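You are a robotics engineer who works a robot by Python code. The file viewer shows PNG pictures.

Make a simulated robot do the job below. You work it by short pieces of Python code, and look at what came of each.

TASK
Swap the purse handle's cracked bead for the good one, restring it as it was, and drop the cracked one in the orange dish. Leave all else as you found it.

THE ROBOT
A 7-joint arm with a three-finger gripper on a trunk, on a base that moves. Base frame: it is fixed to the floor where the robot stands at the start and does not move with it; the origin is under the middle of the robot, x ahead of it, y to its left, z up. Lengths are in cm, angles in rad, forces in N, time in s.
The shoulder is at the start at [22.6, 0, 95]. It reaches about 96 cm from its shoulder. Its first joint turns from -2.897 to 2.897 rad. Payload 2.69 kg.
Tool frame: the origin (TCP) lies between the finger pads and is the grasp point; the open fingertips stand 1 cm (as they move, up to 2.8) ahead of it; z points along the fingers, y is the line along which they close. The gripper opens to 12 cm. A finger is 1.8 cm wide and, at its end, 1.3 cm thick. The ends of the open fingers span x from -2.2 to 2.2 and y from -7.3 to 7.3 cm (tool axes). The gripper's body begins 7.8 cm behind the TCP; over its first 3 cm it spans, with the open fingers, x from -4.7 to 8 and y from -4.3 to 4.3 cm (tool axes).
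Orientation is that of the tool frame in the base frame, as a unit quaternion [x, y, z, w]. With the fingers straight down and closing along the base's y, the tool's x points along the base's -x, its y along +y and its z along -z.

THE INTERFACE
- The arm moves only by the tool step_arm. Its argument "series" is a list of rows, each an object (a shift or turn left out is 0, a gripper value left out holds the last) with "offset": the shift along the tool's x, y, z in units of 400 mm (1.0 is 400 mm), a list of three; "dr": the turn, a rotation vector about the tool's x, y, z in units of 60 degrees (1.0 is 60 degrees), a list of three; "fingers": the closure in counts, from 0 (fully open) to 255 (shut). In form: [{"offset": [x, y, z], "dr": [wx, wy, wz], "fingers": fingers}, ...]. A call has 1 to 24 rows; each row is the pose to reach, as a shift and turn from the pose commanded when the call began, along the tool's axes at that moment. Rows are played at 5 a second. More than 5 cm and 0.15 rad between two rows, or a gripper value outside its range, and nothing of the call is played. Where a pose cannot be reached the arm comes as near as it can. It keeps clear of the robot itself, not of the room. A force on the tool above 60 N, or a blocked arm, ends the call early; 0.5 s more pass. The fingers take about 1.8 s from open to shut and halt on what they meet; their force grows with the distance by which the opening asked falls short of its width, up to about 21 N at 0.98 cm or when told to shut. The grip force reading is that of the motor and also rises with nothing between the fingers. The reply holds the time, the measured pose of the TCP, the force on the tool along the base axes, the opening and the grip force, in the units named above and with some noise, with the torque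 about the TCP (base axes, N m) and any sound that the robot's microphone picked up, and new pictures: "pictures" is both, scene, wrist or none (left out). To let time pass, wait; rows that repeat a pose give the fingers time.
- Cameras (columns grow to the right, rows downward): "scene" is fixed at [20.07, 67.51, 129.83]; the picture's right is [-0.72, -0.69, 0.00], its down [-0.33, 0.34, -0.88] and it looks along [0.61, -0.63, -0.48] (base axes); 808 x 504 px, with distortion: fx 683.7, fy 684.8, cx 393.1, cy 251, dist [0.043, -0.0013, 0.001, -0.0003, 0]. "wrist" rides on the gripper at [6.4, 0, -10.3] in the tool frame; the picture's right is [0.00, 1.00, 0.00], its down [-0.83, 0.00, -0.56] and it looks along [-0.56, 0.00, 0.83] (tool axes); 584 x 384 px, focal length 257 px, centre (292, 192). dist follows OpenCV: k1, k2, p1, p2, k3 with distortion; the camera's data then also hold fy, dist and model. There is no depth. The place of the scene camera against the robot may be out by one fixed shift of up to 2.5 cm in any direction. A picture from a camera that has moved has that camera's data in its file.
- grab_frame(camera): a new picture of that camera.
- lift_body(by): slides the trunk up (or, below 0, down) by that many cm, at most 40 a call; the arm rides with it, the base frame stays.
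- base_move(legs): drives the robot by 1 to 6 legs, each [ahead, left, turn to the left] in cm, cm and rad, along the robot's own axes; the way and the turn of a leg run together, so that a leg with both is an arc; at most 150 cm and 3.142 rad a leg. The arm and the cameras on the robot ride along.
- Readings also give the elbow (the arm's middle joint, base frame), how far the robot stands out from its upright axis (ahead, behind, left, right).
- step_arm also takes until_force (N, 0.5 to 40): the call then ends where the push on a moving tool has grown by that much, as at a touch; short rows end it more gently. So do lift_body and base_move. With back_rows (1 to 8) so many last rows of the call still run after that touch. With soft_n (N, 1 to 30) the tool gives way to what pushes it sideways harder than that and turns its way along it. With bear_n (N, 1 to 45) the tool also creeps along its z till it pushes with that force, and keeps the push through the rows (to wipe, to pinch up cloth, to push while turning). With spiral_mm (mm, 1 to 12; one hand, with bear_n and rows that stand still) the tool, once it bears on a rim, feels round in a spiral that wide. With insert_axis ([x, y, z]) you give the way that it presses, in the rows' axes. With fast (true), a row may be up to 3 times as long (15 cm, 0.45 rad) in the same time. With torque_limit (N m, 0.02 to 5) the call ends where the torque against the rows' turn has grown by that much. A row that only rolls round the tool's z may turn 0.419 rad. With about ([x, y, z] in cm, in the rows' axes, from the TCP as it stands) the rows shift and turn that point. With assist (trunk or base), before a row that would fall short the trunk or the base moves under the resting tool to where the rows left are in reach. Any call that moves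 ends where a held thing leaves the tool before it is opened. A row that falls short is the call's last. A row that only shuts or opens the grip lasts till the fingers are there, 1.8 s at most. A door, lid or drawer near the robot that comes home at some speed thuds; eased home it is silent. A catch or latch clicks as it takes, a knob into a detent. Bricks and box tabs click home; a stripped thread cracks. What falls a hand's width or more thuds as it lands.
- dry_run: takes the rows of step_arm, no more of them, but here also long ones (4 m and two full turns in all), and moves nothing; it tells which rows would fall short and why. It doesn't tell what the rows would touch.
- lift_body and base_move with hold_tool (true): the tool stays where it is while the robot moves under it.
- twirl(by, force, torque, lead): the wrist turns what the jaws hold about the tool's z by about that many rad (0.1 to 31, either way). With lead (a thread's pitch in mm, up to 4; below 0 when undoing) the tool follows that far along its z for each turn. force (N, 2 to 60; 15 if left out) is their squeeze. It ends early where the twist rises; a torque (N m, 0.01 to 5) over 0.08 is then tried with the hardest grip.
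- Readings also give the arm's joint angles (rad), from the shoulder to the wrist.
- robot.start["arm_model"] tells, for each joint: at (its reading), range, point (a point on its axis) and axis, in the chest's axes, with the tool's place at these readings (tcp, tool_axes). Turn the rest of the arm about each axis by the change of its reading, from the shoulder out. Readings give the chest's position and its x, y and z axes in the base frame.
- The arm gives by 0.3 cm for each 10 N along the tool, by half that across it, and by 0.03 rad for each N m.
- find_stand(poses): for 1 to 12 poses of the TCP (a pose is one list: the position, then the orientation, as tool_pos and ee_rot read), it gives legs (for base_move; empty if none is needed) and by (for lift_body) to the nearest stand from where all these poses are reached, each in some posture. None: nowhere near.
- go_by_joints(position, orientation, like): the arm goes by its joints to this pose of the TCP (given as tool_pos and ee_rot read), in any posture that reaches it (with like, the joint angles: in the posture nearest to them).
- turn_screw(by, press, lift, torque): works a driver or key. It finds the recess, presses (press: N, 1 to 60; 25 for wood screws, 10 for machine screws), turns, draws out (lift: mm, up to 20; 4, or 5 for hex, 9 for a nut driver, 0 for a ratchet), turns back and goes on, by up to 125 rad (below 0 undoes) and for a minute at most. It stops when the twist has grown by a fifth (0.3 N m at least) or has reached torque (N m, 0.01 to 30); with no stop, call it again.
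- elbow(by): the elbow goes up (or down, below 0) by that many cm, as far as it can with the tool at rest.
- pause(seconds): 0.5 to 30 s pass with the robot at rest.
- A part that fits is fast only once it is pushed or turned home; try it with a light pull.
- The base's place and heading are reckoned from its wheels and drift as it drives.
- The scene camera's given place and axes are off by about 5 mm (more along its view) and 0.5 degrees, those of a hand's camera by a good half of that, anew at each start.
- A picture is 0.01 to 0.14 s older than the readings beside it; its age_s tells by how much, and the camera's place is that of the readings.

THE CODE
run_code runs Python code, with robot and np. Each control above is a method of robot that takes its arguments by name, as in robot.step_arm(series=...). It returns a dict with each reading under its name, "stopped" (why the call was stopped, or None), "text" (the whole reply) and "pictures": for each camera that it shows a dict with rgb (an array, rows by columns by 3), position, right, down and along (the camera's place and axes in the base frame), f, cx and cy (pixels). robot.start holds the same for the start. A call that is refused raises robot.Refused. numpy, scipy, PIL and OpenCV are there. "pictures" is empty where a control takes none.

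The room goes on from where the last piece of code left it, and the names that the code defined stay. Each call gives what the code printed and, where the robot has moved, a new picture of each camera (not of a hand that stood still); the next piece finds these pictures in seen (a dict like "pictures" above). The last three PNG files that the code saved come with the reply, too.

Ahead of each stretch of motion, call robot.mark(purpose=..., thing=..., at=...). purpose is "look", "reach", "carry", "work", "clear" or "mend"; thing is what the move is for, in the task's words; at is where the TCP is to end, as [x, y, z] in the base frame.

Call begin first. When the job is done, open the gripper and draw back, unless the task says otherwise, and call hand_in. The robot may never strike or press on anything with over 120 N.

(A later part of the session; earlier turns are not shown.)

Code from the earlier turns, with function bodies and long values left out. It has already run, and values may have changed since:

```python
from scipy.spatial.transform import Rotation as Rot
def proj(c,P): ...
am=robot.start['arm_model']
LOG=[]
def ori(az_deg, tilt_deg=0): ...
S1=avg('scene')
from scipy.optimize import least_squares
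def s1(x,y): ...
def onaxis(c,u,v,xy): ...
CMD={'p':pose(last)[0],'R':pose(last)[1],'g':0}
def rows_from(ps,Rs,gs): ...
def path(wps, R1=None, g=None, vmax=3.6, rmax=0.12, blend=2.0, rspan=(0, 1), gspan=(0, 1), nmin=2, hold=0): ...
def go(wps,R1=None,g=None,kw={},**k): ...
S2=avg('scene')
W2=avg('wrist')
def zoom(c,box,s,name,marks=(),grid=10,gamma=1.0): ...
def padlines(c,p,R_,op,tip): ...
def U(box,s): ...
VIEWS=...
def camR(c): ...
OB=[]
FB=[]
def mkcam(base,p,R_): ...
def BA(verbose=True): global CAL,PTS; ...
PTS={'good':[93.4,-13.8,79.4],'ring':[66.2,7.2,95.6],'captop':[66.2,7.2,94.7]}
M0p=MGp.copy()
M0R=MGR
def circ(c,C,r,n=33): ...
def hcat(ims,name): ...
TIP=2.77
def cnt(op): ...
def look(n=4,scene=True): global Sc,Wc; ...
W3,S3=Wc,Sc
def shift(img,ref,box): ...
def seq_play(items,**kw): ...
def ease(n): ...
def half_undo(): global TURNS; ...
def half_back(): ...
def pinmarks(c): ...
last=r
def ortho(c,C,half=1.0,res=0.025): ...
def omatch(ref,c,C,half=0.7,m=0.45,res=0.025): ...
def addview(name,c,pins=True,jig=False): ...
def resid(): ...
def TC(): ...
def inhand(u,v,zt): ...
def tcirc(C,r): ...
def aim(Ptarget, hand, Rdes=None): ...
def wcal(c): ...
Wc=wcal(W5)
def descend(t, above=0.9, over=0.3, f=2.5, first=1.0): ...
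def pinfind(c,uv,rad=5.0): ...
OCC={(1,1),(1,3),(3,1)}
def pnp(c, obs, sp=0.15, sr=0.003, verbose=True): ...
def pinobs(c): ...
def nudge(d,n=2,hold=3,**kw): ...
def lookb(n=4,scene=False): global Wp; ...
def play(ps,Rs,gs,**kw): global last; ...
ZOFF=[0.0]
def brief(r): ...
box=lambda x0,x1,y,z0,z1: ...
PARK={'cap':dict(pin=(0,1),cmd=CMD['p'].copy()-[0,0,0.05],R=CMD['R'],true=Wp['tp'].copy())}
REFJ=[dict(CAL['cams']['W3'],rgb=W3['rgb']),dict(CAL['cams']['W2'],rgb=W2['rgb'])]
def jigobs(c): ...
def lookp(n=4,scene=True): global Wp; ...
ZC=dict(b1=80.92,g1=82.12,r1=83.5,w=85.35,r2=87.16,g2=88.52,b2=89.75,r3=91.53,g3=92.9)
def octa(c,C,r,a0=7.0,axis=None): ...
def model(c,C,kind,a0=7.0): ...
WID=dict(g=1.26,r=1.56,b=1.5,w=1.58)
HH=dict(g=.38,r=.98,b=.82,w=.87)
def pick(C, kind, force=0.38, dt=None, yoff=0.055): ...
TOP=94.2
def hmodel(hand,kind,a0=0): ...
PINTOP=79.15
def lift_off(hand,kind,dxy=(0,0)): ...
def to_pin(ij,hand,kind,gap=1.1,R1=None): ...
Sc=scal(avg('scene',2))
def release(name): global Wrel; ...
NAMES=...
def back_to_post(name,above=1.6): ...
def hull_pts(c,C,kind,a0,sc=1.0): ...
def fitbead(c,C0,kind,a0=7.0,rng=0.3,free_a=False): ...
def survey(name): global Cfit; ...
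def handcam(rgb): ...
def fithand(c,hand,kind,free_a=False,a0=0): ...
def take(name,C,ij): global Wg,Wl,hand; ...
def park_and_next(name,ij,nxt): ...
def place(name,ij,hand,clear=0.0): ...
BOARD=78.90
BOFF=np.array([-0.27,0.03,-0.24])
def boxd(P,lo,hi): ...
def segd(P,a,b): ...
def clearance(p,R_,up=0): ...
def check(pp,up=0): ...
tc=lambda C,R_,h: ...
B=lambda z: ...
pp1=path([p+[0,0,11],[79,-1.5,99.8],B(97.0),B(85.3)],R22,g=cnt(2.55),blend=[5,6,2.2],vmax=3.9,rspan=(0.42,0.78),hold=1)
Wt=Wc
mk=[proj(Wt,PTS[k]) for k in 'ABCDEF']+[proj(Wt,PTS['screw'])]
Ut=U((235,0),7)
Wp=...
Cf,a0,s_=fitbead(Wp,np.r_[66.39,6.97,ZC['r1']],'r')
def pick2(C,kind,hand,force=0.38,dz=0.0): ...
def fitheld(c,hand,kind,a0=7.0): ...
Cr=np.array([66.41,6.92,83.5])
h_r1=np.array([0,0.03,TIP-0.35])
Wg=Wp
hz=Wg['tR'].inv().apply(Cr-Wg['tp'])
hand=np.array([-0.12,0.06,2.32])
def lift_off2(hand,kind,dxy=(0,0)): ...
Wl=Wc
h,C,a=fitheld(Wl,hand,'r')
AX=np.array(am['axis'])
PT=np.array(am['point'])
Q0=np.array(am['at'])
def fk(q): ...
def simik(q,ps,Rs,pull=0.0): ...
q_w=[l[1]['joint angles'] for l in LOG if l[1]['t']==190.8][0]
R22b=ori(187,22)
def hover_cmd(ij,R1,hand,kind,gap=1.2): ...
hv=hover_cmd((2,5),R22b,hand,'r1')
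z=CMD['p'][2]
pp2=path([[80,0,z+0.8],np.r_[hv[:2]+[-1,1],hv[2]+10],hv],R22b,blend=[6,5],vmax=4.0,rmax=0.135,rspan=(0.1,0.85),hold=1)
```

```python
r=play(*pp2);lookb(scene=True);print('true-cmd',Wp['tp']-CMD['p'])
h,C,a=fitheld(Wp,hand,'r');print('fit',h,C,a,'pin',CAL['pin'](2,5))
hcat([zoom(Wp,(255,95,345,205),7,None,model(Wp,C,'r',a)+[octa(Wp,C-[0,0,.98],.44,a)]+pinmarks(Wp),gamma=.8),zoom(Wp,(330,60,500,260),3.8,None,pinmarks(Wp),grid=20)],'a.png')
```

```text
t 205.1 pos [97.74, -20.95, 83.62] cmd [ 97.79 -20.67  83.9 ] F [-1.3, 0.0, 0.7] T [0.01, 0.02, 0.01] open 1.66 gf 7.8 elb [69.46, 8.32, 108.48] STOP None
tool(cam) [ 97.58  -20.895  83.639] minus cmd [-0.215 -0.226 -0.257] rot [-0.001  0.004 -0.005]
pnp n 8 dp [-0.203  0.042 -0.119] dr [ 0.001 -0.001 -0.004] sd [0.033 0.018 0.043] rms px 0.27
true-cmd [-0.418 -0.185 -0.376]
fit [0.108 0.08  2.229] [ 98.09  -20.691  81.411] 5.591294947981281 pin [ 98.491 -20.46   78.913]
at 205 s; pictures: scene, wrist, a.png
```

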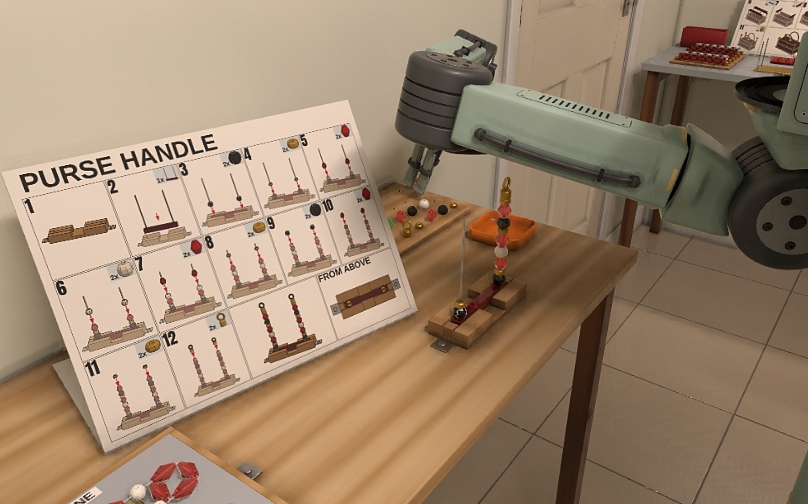

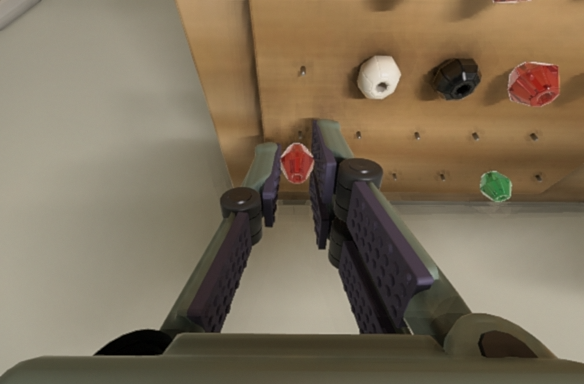

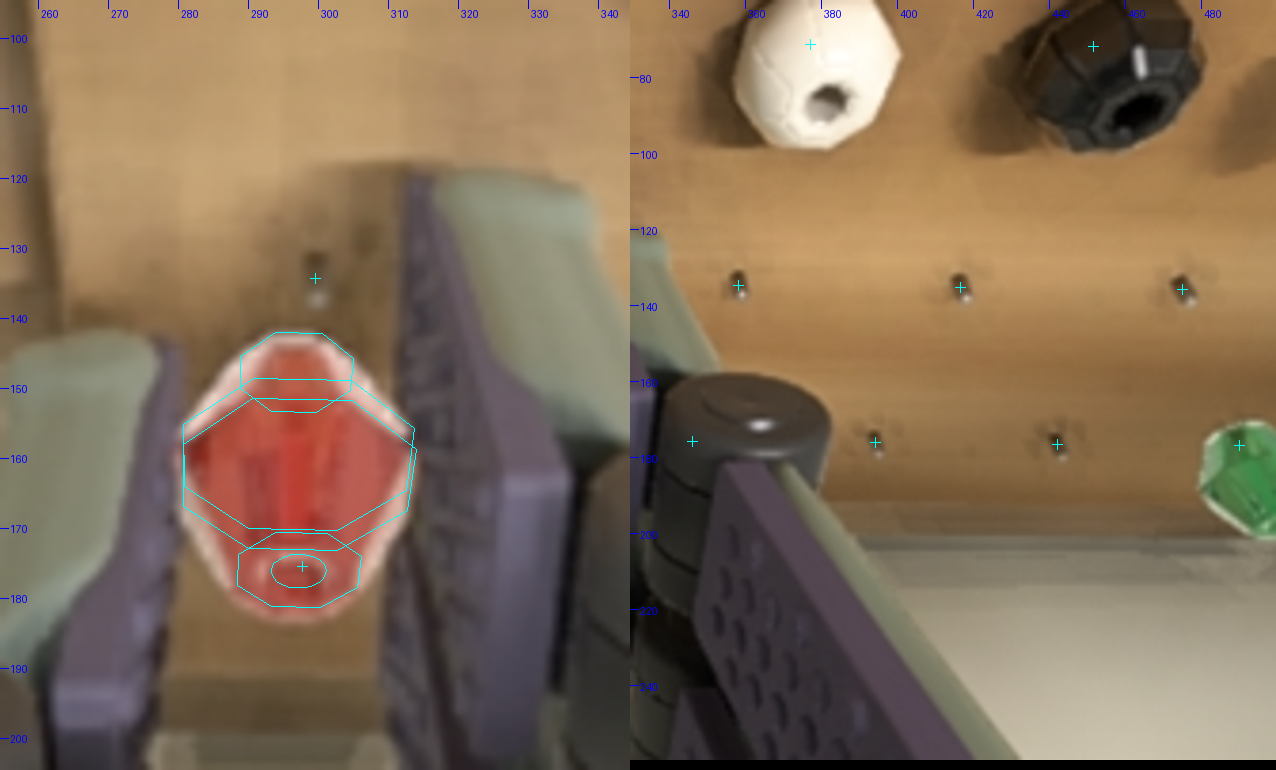

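```python
hand=np.array([-0.04,0.05,2.35])
def place2(name,ij,hand,zc):
    pin=CAL['pin'](*ij);C=np.r_[pin[:2],zc];t=CMD['p']+(C-(Wp['tp']+Wp['tR'].apply(hand)))+[0.04,0,-0.05]
    p0=CMD['p'].copy();print('correction',t-p0)
    zs=[0.2,0.42,0.62,0.8,0.93,1,1,1]
    it=[(np.r_[p0[:2]+(t[:2]-p0[:2])*min(1,(i+1)/2),p0[2]+(t[2]-p0[2])*s],CMD['R'],None) for i,s in enumerate(zs)]
    ZOFF[0]=-0.2
    r=seq_play(it,until_force=5)
    lookb(scene=True);B=Wp['tp']+Wp['tR'].apply(hand);e=B-C;print('bead minus target',e,'corner z',(Wp['tp']+Wp['tR'].apply([2.2,0.8,TIP]))[2])
    PARK[name]=dict(pin=ij,cmd=CMD['p'].copy(),R=CMD['R'],true=Wp['tp'].copy(),hand=np.array(hand))
    return B
B_=place2('r1',(2,5),hand,80.13)
hcat([zoom(Wp,(255,110,345,200),8,None,[octa(Wp,B_-[0,0,.98],.44)]+pinmarks(Wp),gamma=.8),zoom(Sc,(395,170,440,215),14,None,gamma=.7)],'a.png')
```

```text
correction [ 0.255  0.241 -1.273]
t 206.9 pos [97.95, -20.6, 82.46] cmd [ 98.05 -20.43  82.62] F [0.36, -0.8, 0.44] T [-0.03, -0.01, 0.03] open 1.66 gf 7.1 elb [69.33, 8.72, 107.63] STOP None
tool(cam) [ 97.907 -20.781  82.436] minus cmd [-0.143 -0.353 -0.187] rot [-0.003  0.003 -0.005]
pnp n 5 dp [-0.293  0.294 -0.131] dr [ 0.001 -0.001 -0.003] sd [0.06  0.044 0.056] rms px 0.24
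bead minus target [0.025 0.122 0.009] corner z 78.9133229929614
at 207 s; pictures: scene, wrist, a.png
```

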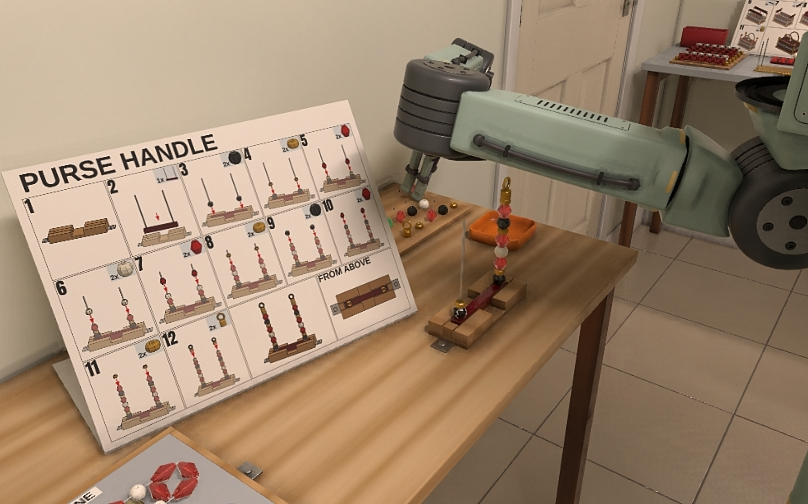

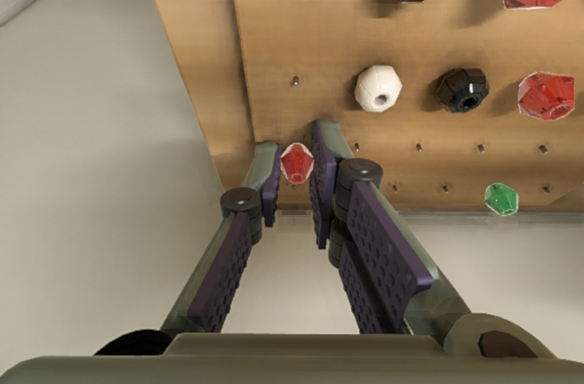

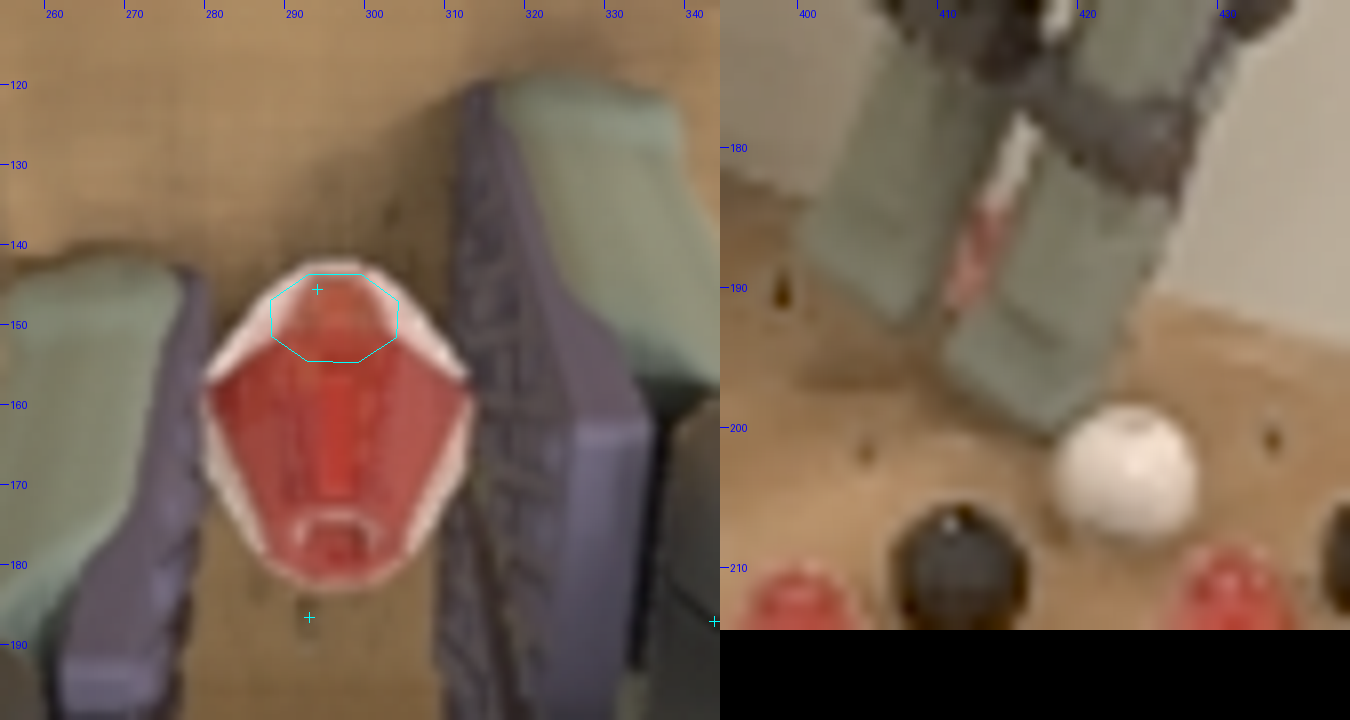

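```python
robot.mark(purpose='clear',thing=NAMES['r1'],at=list(CMD['p']))
p=CMD['p']+[0.0,-0.12,0]
r=seq_play([(p,CMD['R'],None),(p,CMD['R'],None),(p,CMD['R'],cnt(2.5))]);OCC.add((2,5))
lookb(scene=True)
Cf,a,s_=fitbead(Wp,np.r_[CAL['pin'](2,5)[:2],BOARD+.98],'r');print(Cf,a,CAL['pin'](2,5))
hcat([zoom(Wp,(255,110,345,200),8,None,model(Wp,Cf,'r',a)+pinmarks(Wp),gamma=.8)],'a.png')
R29=ori(97,29);h_g1=np.array([0.62,0.0,TIP-0.2])
POFF=np.array([-0.03,0.2,-0.03])
p=CMD['p'];B=lambda z:tc(np.r_[66.41,6.9,z],R29,h_g1)-POFF
pp1=path([p+[0,0,11],[80,0,99.8],B(97.0),B(83.9)],R29,g=cnt(2.3),blend=[5,6,2.2],vmax=4.3,rmax=0.14,rspan=(0.12,0.72),hold=1)
check(pp1);print(np.array([o[1] for o in simik(last['joint angles'],pp1[0],pp1[1])]).round(1)[::2]);print(clearance(B(82.12),R29))
print(robot.dry_run(series=rows_from(*pp1))['text'])
```

```text
t 207.8 pos [97.94, -20.58, 82.48] cmd [ 98.05 -20.55  82.62] F [0.1, -0.45, 0.68] T [0.03, 0.01, 0.01] open 2.43 gf 0.0 elb [69.33, 8.72, 107.63] STOP None
tool(cam) [ 97.905 -20.76   82.453] minus cmd [-0.145 -0.212 -0.169] rot [-0.003  0.003 -0.005]
pnp n 5 dp [-0.297  0.295 -0.125] dr [ 0.001 -0.001 -0.004] sd [0.041 0.028 0.037] rms px 0.25
[ 98.159 -20.473  79.88 ] 5.325883441079273 [ 98.491 -20.46   78.913]
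rows 24 min clearance card/far/near [4.1 3.8 1.1] at rows [12 14 22]
[[ 69.4   8.4 108.1]
 [ 69.2   8.3 109.2]
 [ 68.6   8.2 111.7]
 [ 64.4  14.8 112.6]
 [ 58.5  21.6 110.5]
 [ 52.7  26.  107.2]
 [ 47.9  28.3 103.8]
 [ 43.8  29.4 100.5]
 [ 37.8  29.8  97.3]
 [ 36.1  28.9  92.4]
 [ 35.1  28.   89.8]
 [ 34.8  27.8  89.2]]
[5.266 6.633 0.06 ]
every row is in reach
at 208 s; pictures: scene, wrist, a.png
```

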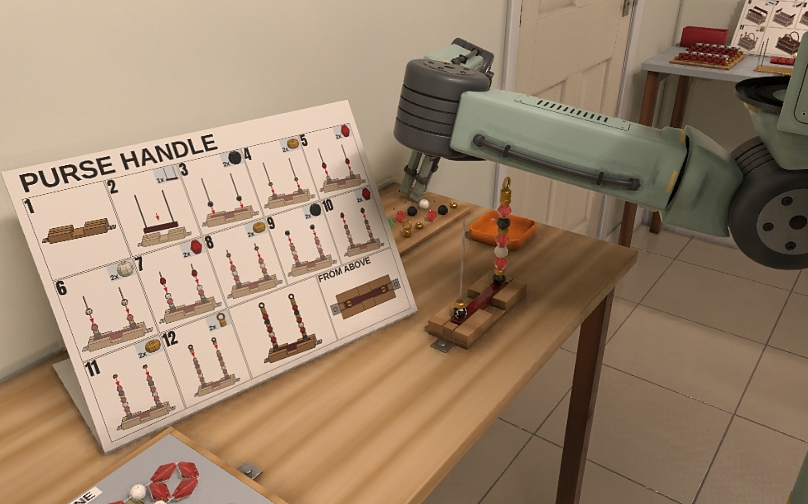

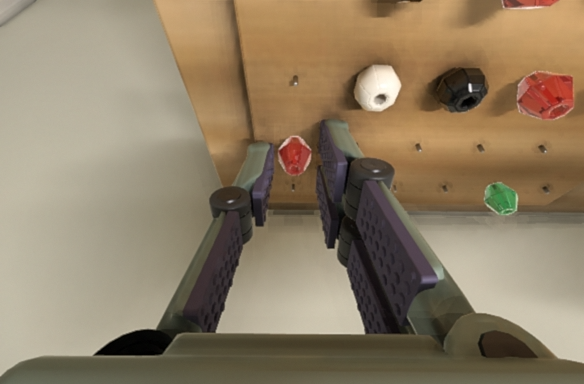

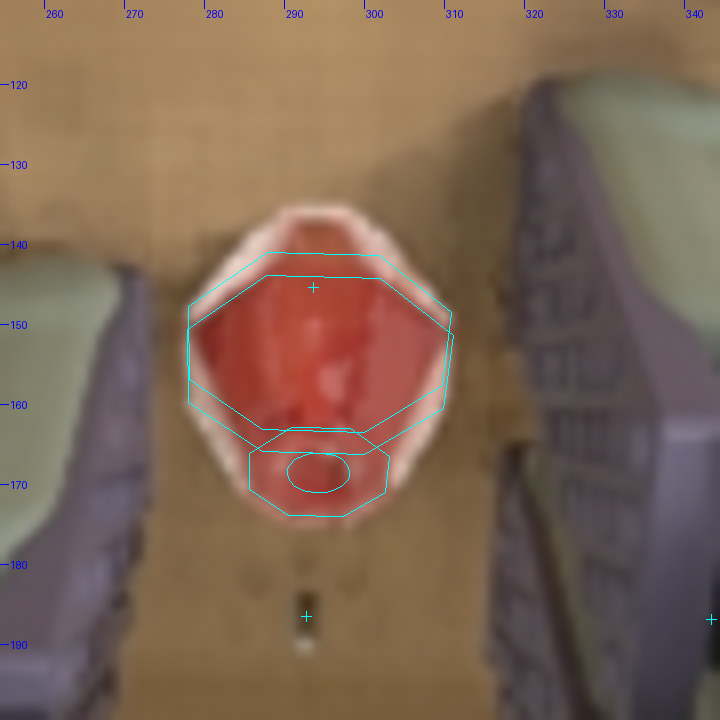

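```python
import inspect
src_BA='''
def BA(verbose=True):
    global CAL,PTS
    names=sorted({o[1] for o in OB if not isinstance(o[1],tuple)});vs=list(VIEWS)
    def unpack(x):
        d={'Mp':M0p+x[:3],'MR':M0R*Rot.from_rotvec(x[3:6]),'S':mkcam(S1,S1['position']+x[6:9],Rot.from_rotvec(x[9:12])*camR(S1)),'grid':x[12:18],'fing':x[18:22]}
        d['poses']={};d['cams']={'S':d['S']}
        for i,k in enumerate(vs):
            e=x[23+6*i:29+6*i];p=VIEWS[k]['p']+e[:3];R_=Rot.from_rotvec(e[3:])*VIEWS[k]['R']
            d['poses'][k]=(p,R_);d['cams'][k]=mkcam(W2,p+R_.apply(d['Mp']),R_*d['MR'])
        o=23+6*len(vs);d['pts']={n:x[o+3*i:o+3*i+3] for i,n in enumerate(names)};return d
    def pinp(g,ij):
        a=g[3];return np.array([g[0]+ij[0]*g[4]*np.cos(a)+ij[1]*g[5]*np.sin(a),g[1]+ij[0]*g[4]*np.sin(a)-ij[1]*g[5]*np.cos(a),g[2]])
    def f(x):
        d=unpack(x);res=[]
        for v,n,u,w,sg in OB:
            P=pinp(d['grid'],n) if isinstance(n,tuple) else d['pts'][n]
            res+=list((proj(d['cams'][v],P)-[u,w])/sg)
        for v,pv,st,xx,sd,u,w in FB:
            p,R_=d['poses'][pv];h,t=d['fing'][2*st:2*st+2]
            res+=list((proj(d['cams'][v],p+R_.apply([xx*(1+x[22]),sd*h,t]))-[u,w])/0.7)
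        pr=[x[:3]/0.3,x[3:6]/0.006,x[6:9]/1.5,x[9:12]/0.01,(d['fing']-[6,1.0,1.67,2.77])/[.2,.08,.1,.02],[x[22]/0.02,(d['Mp'][2]+10.13)/0.01,(d['grid'][4]-4.011)/.01,(d['grid'][5]-3.507)/.01]]
        for i in range(len(vs)): pr+=[x[23+6*i:26+6*i]/0.1,x[26+6*i:29+6*i]/0.0025]
        zs=np.array([d['pts'][n][2] for n in 'ABCDEFG']);pr.append((zs-zs.mean())/0.03)
        return np.r_[res,np.concatenate(pr)]
    x0=np.r_[np.zeros(6),1.1,-.4,.6,0,0,0,88.3,-3.9,78.8,.12,4.1,3.5,6,1,1.67,2.77,0,np.zeros(6*len(vs)),np.concatenate([PTS.get(n,[66,5,82]) for n in names])]
    s=least_squares(f,x0,loss='soft_l1',f_scale=2);d=unpack(s.x);CAL=d;PTS.update(d['pts']);CAL['pin']=lambda i,j:pinp(d['grid'],(i,j))
    print('rms',np.sqrt(np.mean(s.fun**2)),'mount',d['Mp'],s.x[3:6],'grid',d['grid'],'fing',d['fing'],s.x[22])
    return s
'''
exec(src_BA)
oldP={k:v.copy() for k,v in PTS.items()};oldg=CAL['grid'].copy();oldray=inhand(296.3,161.0,2.35)
s=BA()
for k in ('A','B','screw','white','captop','good'):print(k,PTS[k],PTS[k]-oldP[k])
print('grid change',CAL['grid']-oldg,'in-hand ray',oldray,inhand(296.3,161.0,2.35))
BOARD=CAL['grid'][2]-0.19;PINTOP=BOARD+0.5
Ut=U((235,0),7);Wt=wcal(Wt)
REFJ=[dict(CAL['cams']['W3'],rgb=W3['rgb']),dict(CAL['cams']['W2'],rgb=W2['rgb']),dict(pnp(Wt,[(PTS['A'],Ut(82,416)),(PTS['B'],Ut(814,427)),(PTS['screw'],Ut(454,167)),(PTS['C'],Ut(162,976))],sp=0.12))]
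Wx=wcal(Wc);Wx=pnp(Wx,pinobs(Wx));print('board offset',Wx['tp']-CMD['p'],'corner z',(Wx['tp']+Wx['tR'].apply([2.2,0.8,TIP]))[2],BOARD)
Sx=CAL['S']
for n,p_ in dict(cap=(205,340),g3=(202,385),r3=(200,449),b2=(196,527),g2=(194,580),r2=(191,637),w=(188,709),r1=(184,783),g1=(182,838),b1=(179,887)).items():
    print(n,onaxis(Sx,*s1(*p_)[1:],[66.38,6.98]).round(2),ZC.get(n))
robot.mark(purpose='reach',thing=NAMES['g1'],at=list(B(82.12)))
r=play(*pp1);print(r['joint angles'])
lookp()
Cf,a,s_=fitbead(Wp,np.r_[66.41,6.92,ZC['g1']],'g');print(Cf,a,Wp['tR'].inv().apply(Cf-Wp['tp']))
hcat([zoom(Wp,(240,20,360,180),5,None,model(Wp,Cf,'g',a)+[proj(Wp,PTS[k]) for k in ('A','B','C','screw')],gamma=.8),zoom(Sc,(410,250,480,335),9,None,padlines(Sc,Wp['tp'],Wp['tR'],2.3,TIP),gamma=.7)],'a.png')
```

```text
rms 0.46987484484782843 mount [  6.485  -0.269 -10.128] [-0.005  0.001 -0.004] grid [88.473 -3.937 79.056  0.115  4.011  3.509] fing [6.101 0.951 1.698 2.764] 0.005230325784292065
A [63.09   9.411 79.98 ] [-0.034  0.016  0.005]
B [69.123 10.08  79.971] [-0.003  0.018  0.006]
screw [65.947 10.991 78.275] [-0.018  0.025 -0.001]
white [66.344  7.044 85.428] [-0.008 -0.001  0.012]
captop [66.392  6.973 94.413] [ 0.013 -0.027  0.019]
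good [ 93.696 -13.975  79.633] [-0.03   0.014  0.137]
grid change [-0.036  0.023  0.144 -0.     0.     0.002] in-hand ray [0.071 0.045 2.35 ] [0.06  0.043 2.35 ]
pnp n 4 dp [-0.018 -0.021 -0.043] dr [ 0.002 -0.001 -0.001] sd [0.027 0.039 0.059] rms px 0.43
pnp n 5 dp [-0.213  0.324 -0.097] dr [ 0.002 -0.001 -0.003] sd [0.041 0.027 0.037] rms px 0.24
board offset [-0.359  0.112 -0.266] corner z 78.96592310034126 78.8663781660224
cap [66.37  6.97 94.01] None
g3 [66.39  6.99 92.99] 92.9
r3 [66.37  6.97 91.53] 91.53
b2 [66.38  6.98 89.72] 89.75
g2 [66.37  6.97 88.46] 88.52
r2 [66.37  6.97 87.1 ] 87.16
w [66.37  6.97 85.34] 85.35
r1 [66.38  6.98 83.5 ] 83.5
g1 [66.37  6.97 82.11] 82.12
b1 [66.38  6.98 80.85] 80.92
Traceback (most recent call last):
  File "code62", line 46, in <module>
    r=play(*pp1);print(r['joint angles'])
  File "code38", line 7, in play
    r=robot.step_arm(series=rows_from(ps,Rs,gs),**kw)
Refused: row 7 steps farther than a row can; nothing moved
at 208 s; pictures: scene, wrist
```

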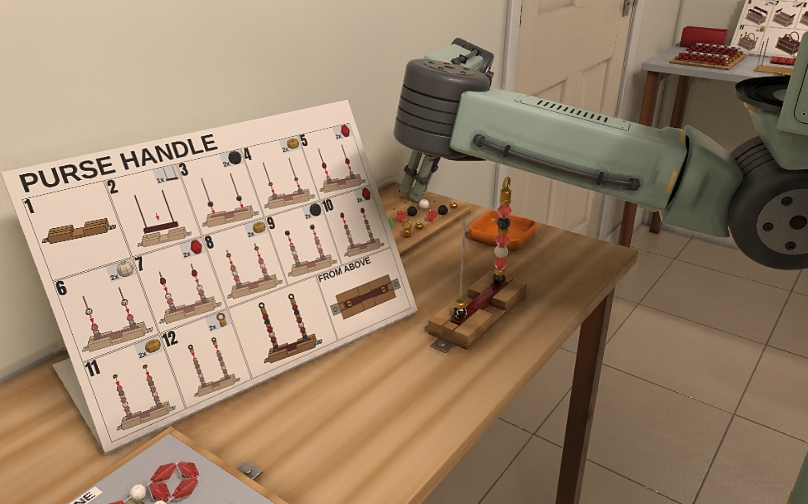

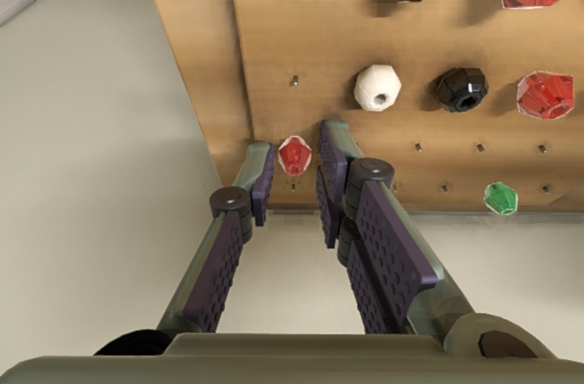

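```python
ZC.update(g1=82.11,b1=80.88)
p=CMD['p']
ppa=path([p+[0,0,11],[80,0,99.8],B(97.2),B(95.5)],R29,g=cnt(2.3),blend=[5,6,1.5],vmax=4.0,rmax=0.135,rspan=(0.12,0.92))
check(ppa);print(np.array([o[1] for o in simik(last['joint angles'],ppa[0],ppa[1])]).round(1)[::3])
r=play(*ppa)
r=go([B(83.9)],vmax=2.2,hold=1);print(r['joint angles'])
lookp()
Cf,a,s_=fitbead(Wp,np.r_[66.41,6.92,ZC['g1']],'g');print(Cf,a,Wp['tR'].inv().apply(Cf-Wp['tp']))
hcat([zoom(Wp,(240,20,360,180),5,None,model(Wp,Cf,'g',a)+[proj(Wp,PTS[k]) for k in ('A','B','C','screw')],gamma=.8),zoom(Sc,(410,250,480,335),9,None,padlines(Sc,Wp['tp'],Wp['tR'],2.3,TIP),gamma=.7)],'a.png')
```

```text
rows 20 min clearance card/far/near [4.1 4.  3.7] at rows [12 14  0]
[[ 69.4   8.4 108.1]
 [ 68.9   8.2 110.5]
 [ 63.7  15.7 112.4]
 [ 55.3  24.2 109.1]
 [ 47.6  28.4 104.3]
 [ 41.5  29.8  99.8]
 [ 38.   29.9  97.5]]
t 212.1 pos [66.29, 7.46, 98.2] cmd [66.35  7.4  98.08] F [-0.5, 0.4, -0.2] T [0.0, 0.01, 0.06] open 2.28 gf 0.0 elb [35.83, 30.07, 100.55] STOP None
t 214.3 pos [66.38, 7.44, 86.63] cmd [66.35  7.4  86.48] F [-0.5, -0.1, 0.1] T [0.02, 0.0, 0.02] open 2.28 gf 0.0 elb [33.13, 29.0, 93.34] STOP None
[-1.763, 1.306, 1.269, 2.232, -1.972, -1.686, 0.918]
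tool(cam) [66.226  7.42  86.556] minus cmd [-0.128  0.021  0.077] rot [-0.     0.007 -0.004]
pnp n 4 dp [ 0.063  0.088 -0.114] dr [0.004 0.001 0.001] sd [0.02  0.033 0.044] rms px 0.32
true [66.289  7.508 86.441] true-cmd [-0.065  0.109 -0.037]
[66.411  6.905 82.11 ] 6.132460224539418 [1.547 0.08  4.092]
at 214 s; pictures: scene, wrist, a.png
```

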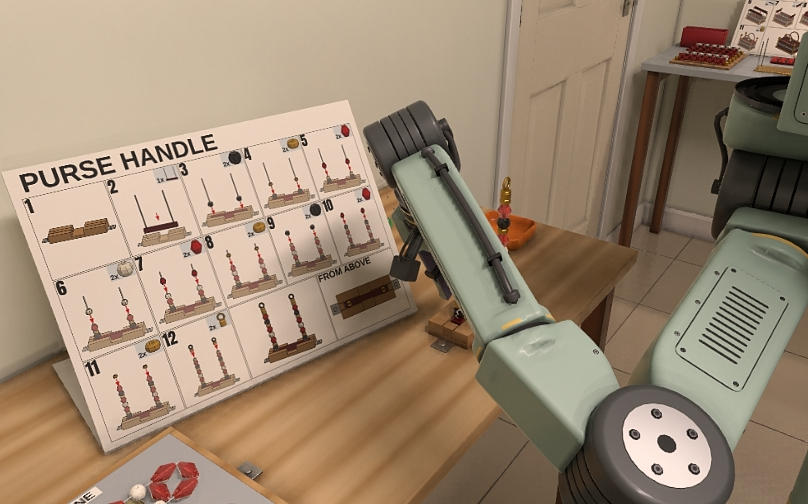

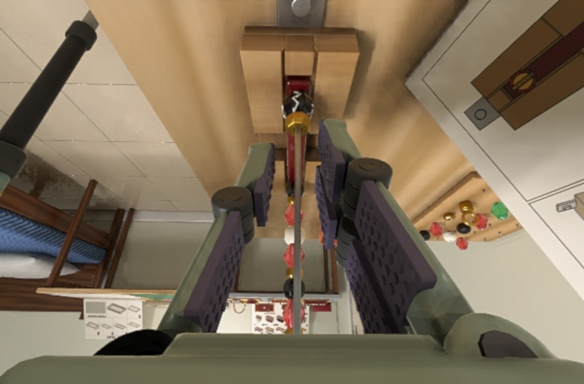

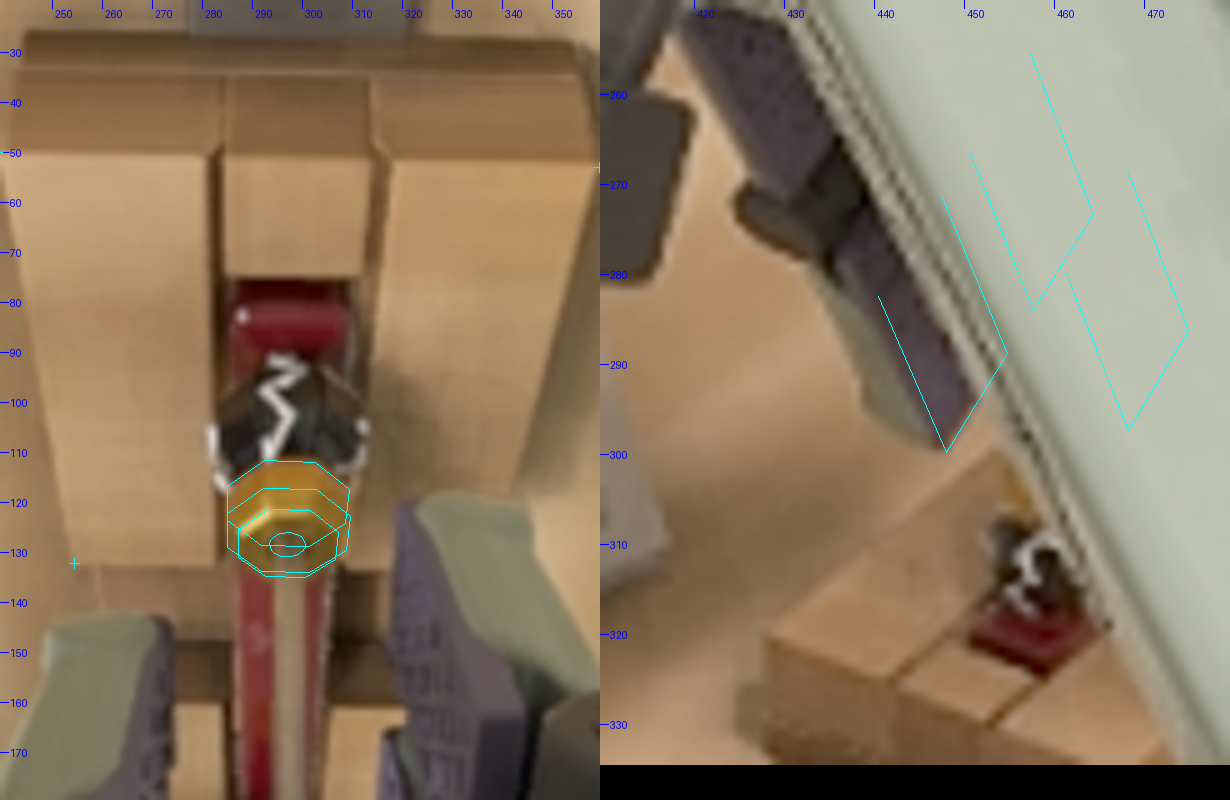

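```python
Cg=np.array([66.41,6.91,82.11]);h_g1=np.array([0.62,0.0,TIP-0.22])
r=pick2(Cg,'g',h_g1,force=0.33,dz=-0.03)
lookp();Wg=Wp;hz=Wg['tR'].inv().apply(Cg-Wg['tp']);print('expected in hand',hz)
h,C,a=fitheld(Wg,hz,'g');print('fit',h,C,a)
hcat([zoom(Wg,(262,105,332,190),9,None,model(Wg,C,'g',a),gamma=.8),zoom(Sc,(425,275,478,335),11,None,padlines(Sc,Wp['tp'],Wp['tR'],1.35,TIP),gamma=.7)],'a.png')
```

```text
move [ 0.057  0.083 -1.828]
t 216.6 pos [66.39, 7.51, 84.79] cmd [66.41  7.48 84.65] F [0.06, 0.23, 0.11] T [0.03, 0.02, -0.02] open 1.4 gf 8.6 elb [32.62, 28.45, 91.99] STOP None
tool(cam) [66.33   7.752 84.863] minus cmd [-0.081  0.27   0.213] rot [-0.     0.008 -0.003]
pnp n 3 dp [-0.029 -0.127 -0.265] dr [-0.001 -0.    -0.   ] sd [0.019 0.037 0.048] rms px 0.12
true [66.301  7.625 84.598] true-cmd [-0.11   0.143 -0.052]
expected in hand [0.574 0.043 2.526]
fit [0.543 0.015 2.544] [66.386  6.871 82.11 ] 7.618553075441715
at 217 s; pictures: scene, wrist, a.png
```

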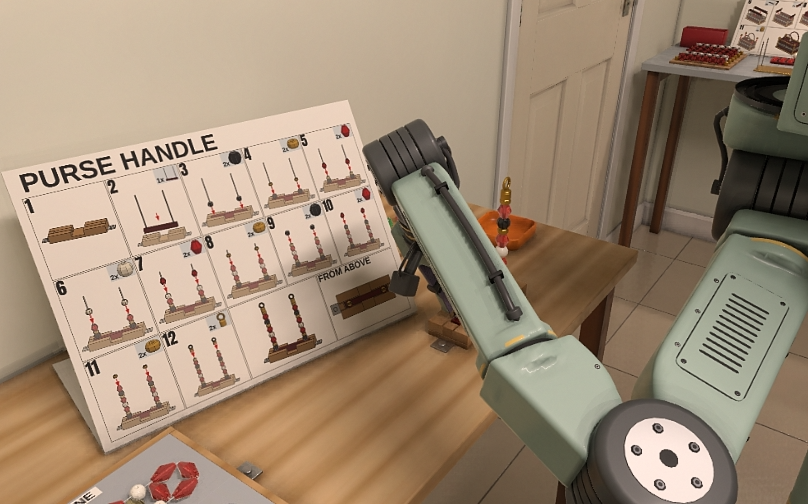

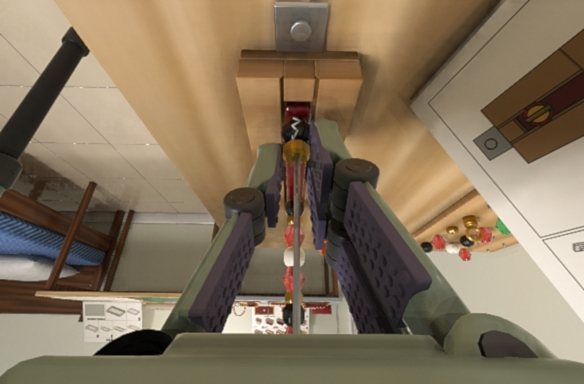

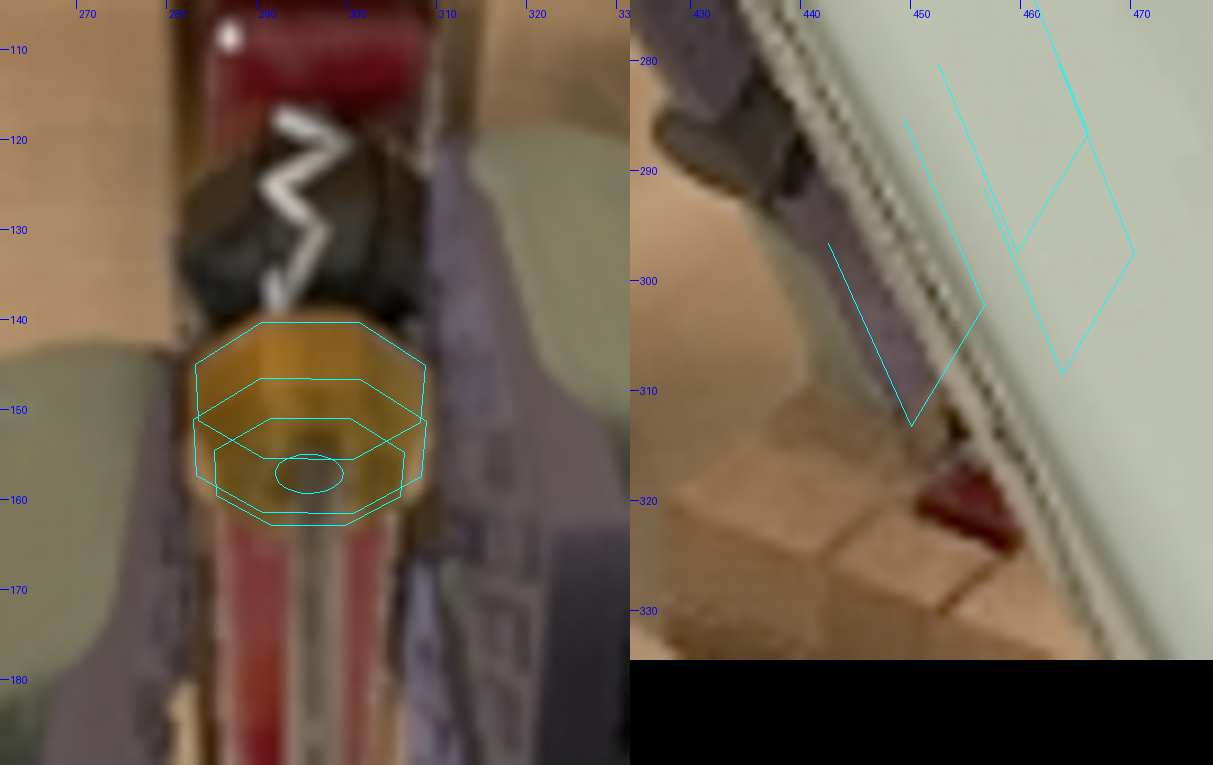

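```python
hand=np.array([0.56,0.015,2.54]);BOFF=np.array([-0.35,-0.05,-0.27])
robot.mark(purpose='carry',thing=NAMES['g1'],at=list(CAL['pin'](2,3)+[-0.7,0,3.3]))
r=lift_off2(hand,'g1',(0,-0.03));look();Wl=Wc
h,C,a=fitheld(Wl,hand,'g');print('fit',h,a,shift(Sc,S2,(449,308,470,326)))
ims=[zoom(Wl,(268,110,326,190),8,None,model(Wl,C,'g',a),gamma=.8)]
R29b=ori(187,29);hv=hover_cmd((2,3),R29b,hand,'g1',gap=0.6);z=CMD['p'][2]
pp2=path([[80,0,z+0.8],np.r_[hv[:2]+[-1,1],hv[2]+10],hv],R29b,blend=[6,5],vmax=4.0,rmax=0.14,rspan=(0.08,0.9),hold=1)
c=check(pp2);E=np.array([o[1] for o in simik(last['joint angles'],pp2[0],pp2[1])]).round(1);print(E[::2])
if abs(r['opening']-1.4)<0.08 and c.min()>2.5 and all(e[2]>104 or e[0]<52 for e in E):
    r=play(*pp2);lookb(scene=True);print('true-cmd',Wp['tp']-CMD['p'])
    h,C,a=fitheld(Wp,hand,'g');print('fit',h,C,a,'pin',CAL['pin'](2,3))
    ims.append(zoom(Wp,(255,110,345,190),8,None,model(Wp,C,'g',a)+[octa(Wp,C-[0,0,.38],.55,a)]+pinmarks(Wp),gamma=.8))
hcat(ims,'a.png')
```

```text
t 219.9 pos [66.47, 7.48, 99.23] cmd [66.41  7.45 99.09] F [0.7, 0.6, -0.1] T [-0.01, 0.03, -0.01] open 1.4 gf 9.2 elb [36.08, 30.08, 101.54] STOP None
tool(cam) [66.271  7.613 99.173] minus cmd [-0.14   0.162  0.08 ] rot [ 0.002  0.007 -0.004]
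fit [0.467 0.01  2.591] 8.311689993427068 (array([0., 0.]), 0.96)
rows 20 min clearance card/far/near [3.9 4.  4.8] at rows [ 6  3 18]
[[ 36.2  30.1 101.4]
 [ 38.4  30.1 102.2]
 [ 41.3  29.8 104.4]
 [ 44.8  28.8 107.6]
 [ 48.9  26.8 111. ]
 [ 53.9  23.3 114.3]
 [ 59.5  18.2 116.2]
 [ 63.7  14.1 115.3]
 [ 64.9  13.6 113.5]
 [ 65.2  13.5 112.9]]
t 224.1 pos [97.16, -13.58, 83.7] cmd [ 97.27 -13.53  83.93] F [0.2, -0.3, 0.4] T [-0.01, -0.07, -0.03] open 1.4 gf 8.8 elb [65.79, 14.4, 109.21] STOP None
tool(cam) [ 97.155 -13.709  83.668] minus cmd [-0.11  -0.178 -0.262] rot [ 0.001  0.006 -0.007]
pnp n 8 dp [-0.174  0.173 -0.059] dr [ 0.001 -0.    -0.002] sd [0.017 0.019 0.016] rms px 0.17
true-cmd [-0.284 -0.004 -0.321]
fit [0.543 0.011 2.549] [ 97.721 -13.433  81.111] 7.069278186204466 pin [ 97.65  -13.476  79.056]
at 224 s; pictures: scene, wrist, a.png
```

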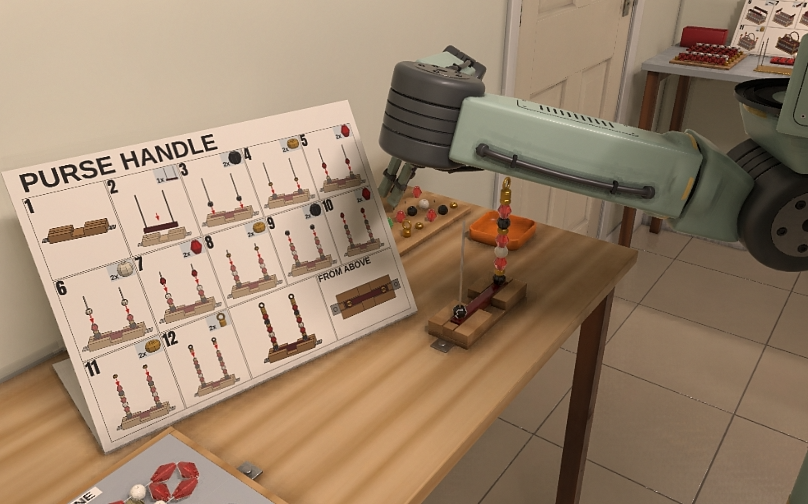

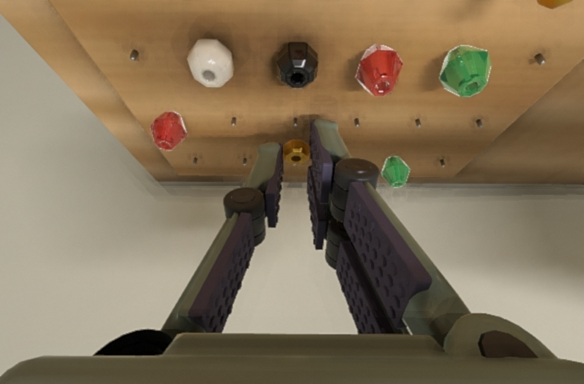

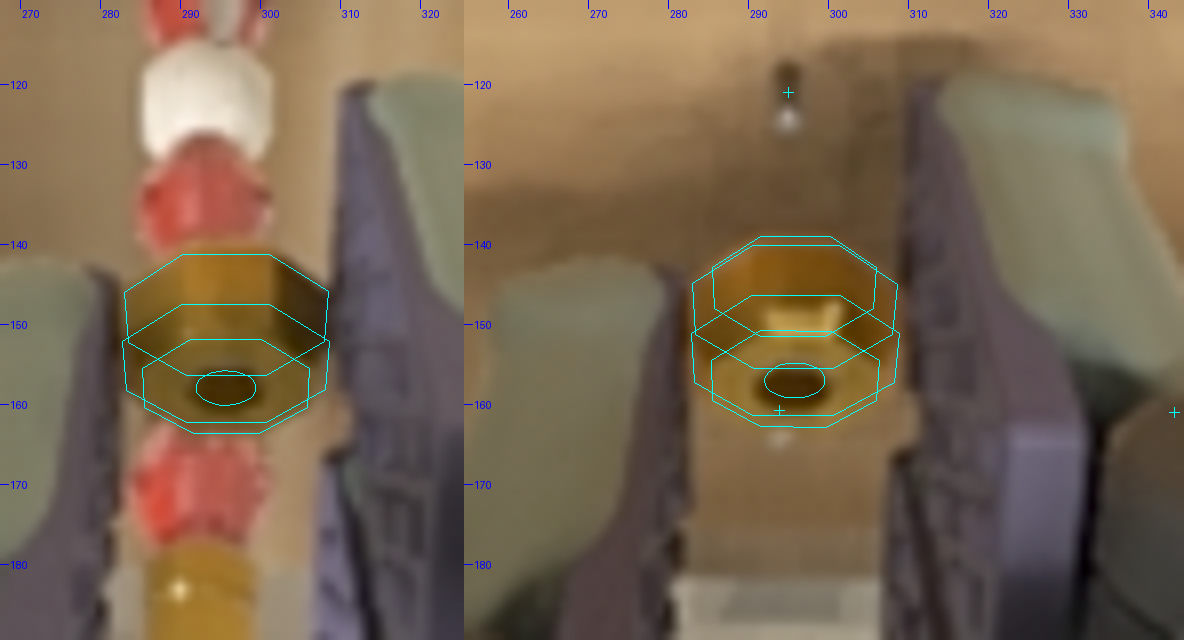

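```python
hand=np.array([0.53,0.0,2.55])
B_=place2('g1',(2,3),hand,79.85)
hcat([zoom(Wp,(255,110,345,190),8,None,[octa(Wp,B_-[0,0,.38],.55),circ(Wp,B_-[0,0,.38],.27),proj(Wp,np.r_[CAL['pin'](2,3)[:2],PINTOP])]+pinmarks(Wp),gamma=.8)],'a.png')
```

```text
correction [-0.044 -0.033 -1.316]
t 225.9 pos [96.92, -13.67, 82.51] cmd [ 97.22 -13.56  82.61] F [0.1, -0.01, 0.19] T [0.0, 0.02, -0.01] open 1.4 gf 8.5 elb [65.85, 14.74, 108.17] STOP None
tool(cam) [ 96.986 -13.674  82.657] minus cmd [-0.237 -0.11   0.044] rot [-0.     0.008 -0.008]
pnp n 8 dp [-0.113  0.18  -0.209] dr [ 0.001 -0.002 -0.001] sd [0.016 0.017 0.015] rms px 0.22
bead minus target [-0.024  0.071  0.106] corner z 78.96344749598515
at 226 s; pictures: scene, wrist, a.png
```

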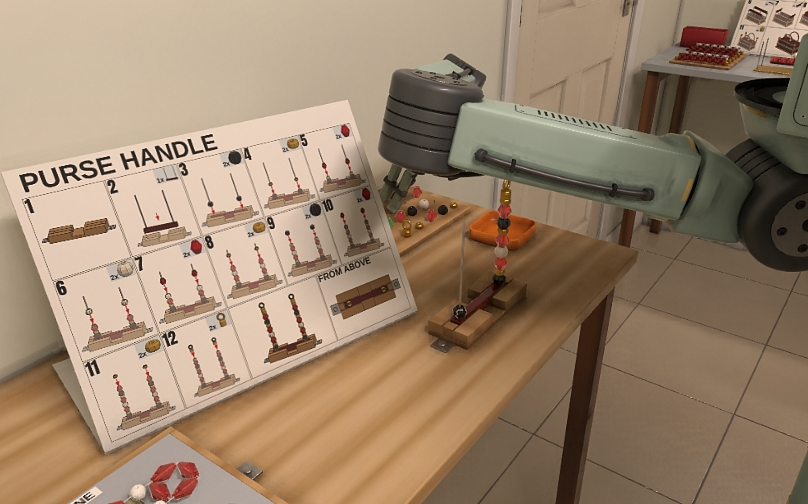

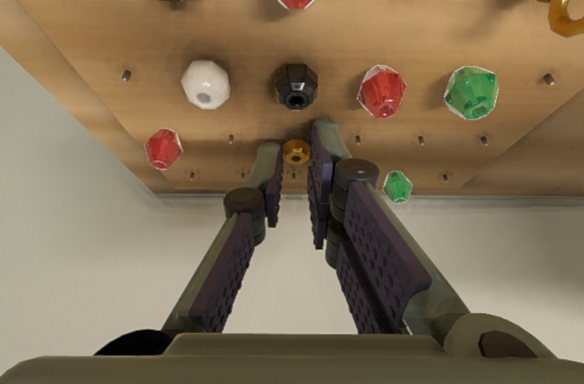

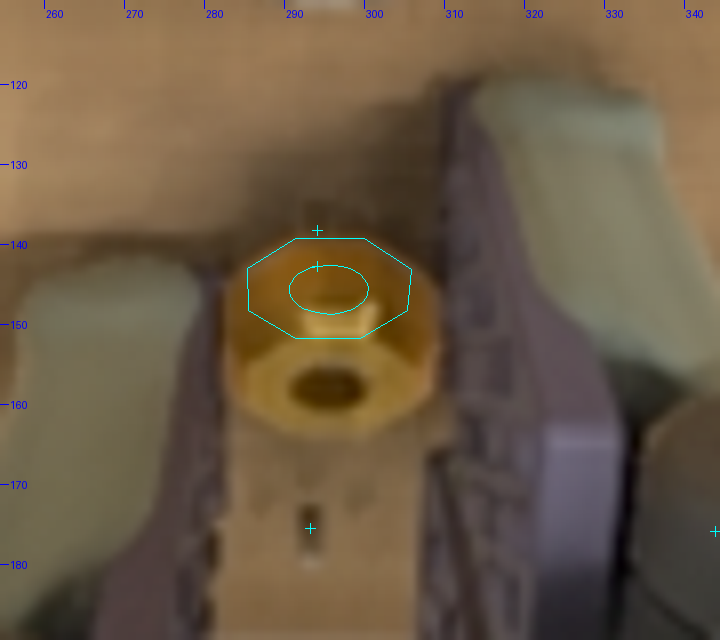

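```python
robot.mark(purpose='clear',thing=NAMES['g1'],at=list(CMD['p']))
p=CMD['p']+[0.02,-0.1,-0.1]
r=seq_play([(p,CMD['R'],None),(p,CMD['R'],None),(p,CMD['R'],cnt(2.4))]);OCC.add((2,3))
lookb(scene=False)
Cf,a,s_=fitbead(Wp,np.r_[CAL['pin'](2,3)[:2],BOARD+.38],'g');print(Cf,a,CAL['pin'](2,3))
hcat([zoom(Wp,(255,110,345,190),8,None,model(Wp,Cf,'g',a)+pinmarks(Wp),gamma=.8)],'a.png')
```

```text
t 226.8 pos [97.1, -13.7, 82.54] cmd [ 97.24 -13.66  82.51] F [-0.3, -0.36, 0.89] T [0.0, 0.0, 0.0] open 2.35 gf 0.2 elb [65.85, 14.79, 108.53] STOP None
tool(cam) [ 96.877 -13.779  82.483] minus cmd [-0.365 -0.115 -0.03 ] rot [ 0.003  0.008 -0.008]
pnp n 7 dp [ 0.043  0.191 -0.031] dr [-0.001 -0.001 -0.001] sd [0.016 0.018 0.015] rms px 0.16
[ 97.613 -13.468  79.246] 5.877658420138889 [ 97.65  -13.476  79.056]
at 227 s; pictures: scene, wrist, a.png
```

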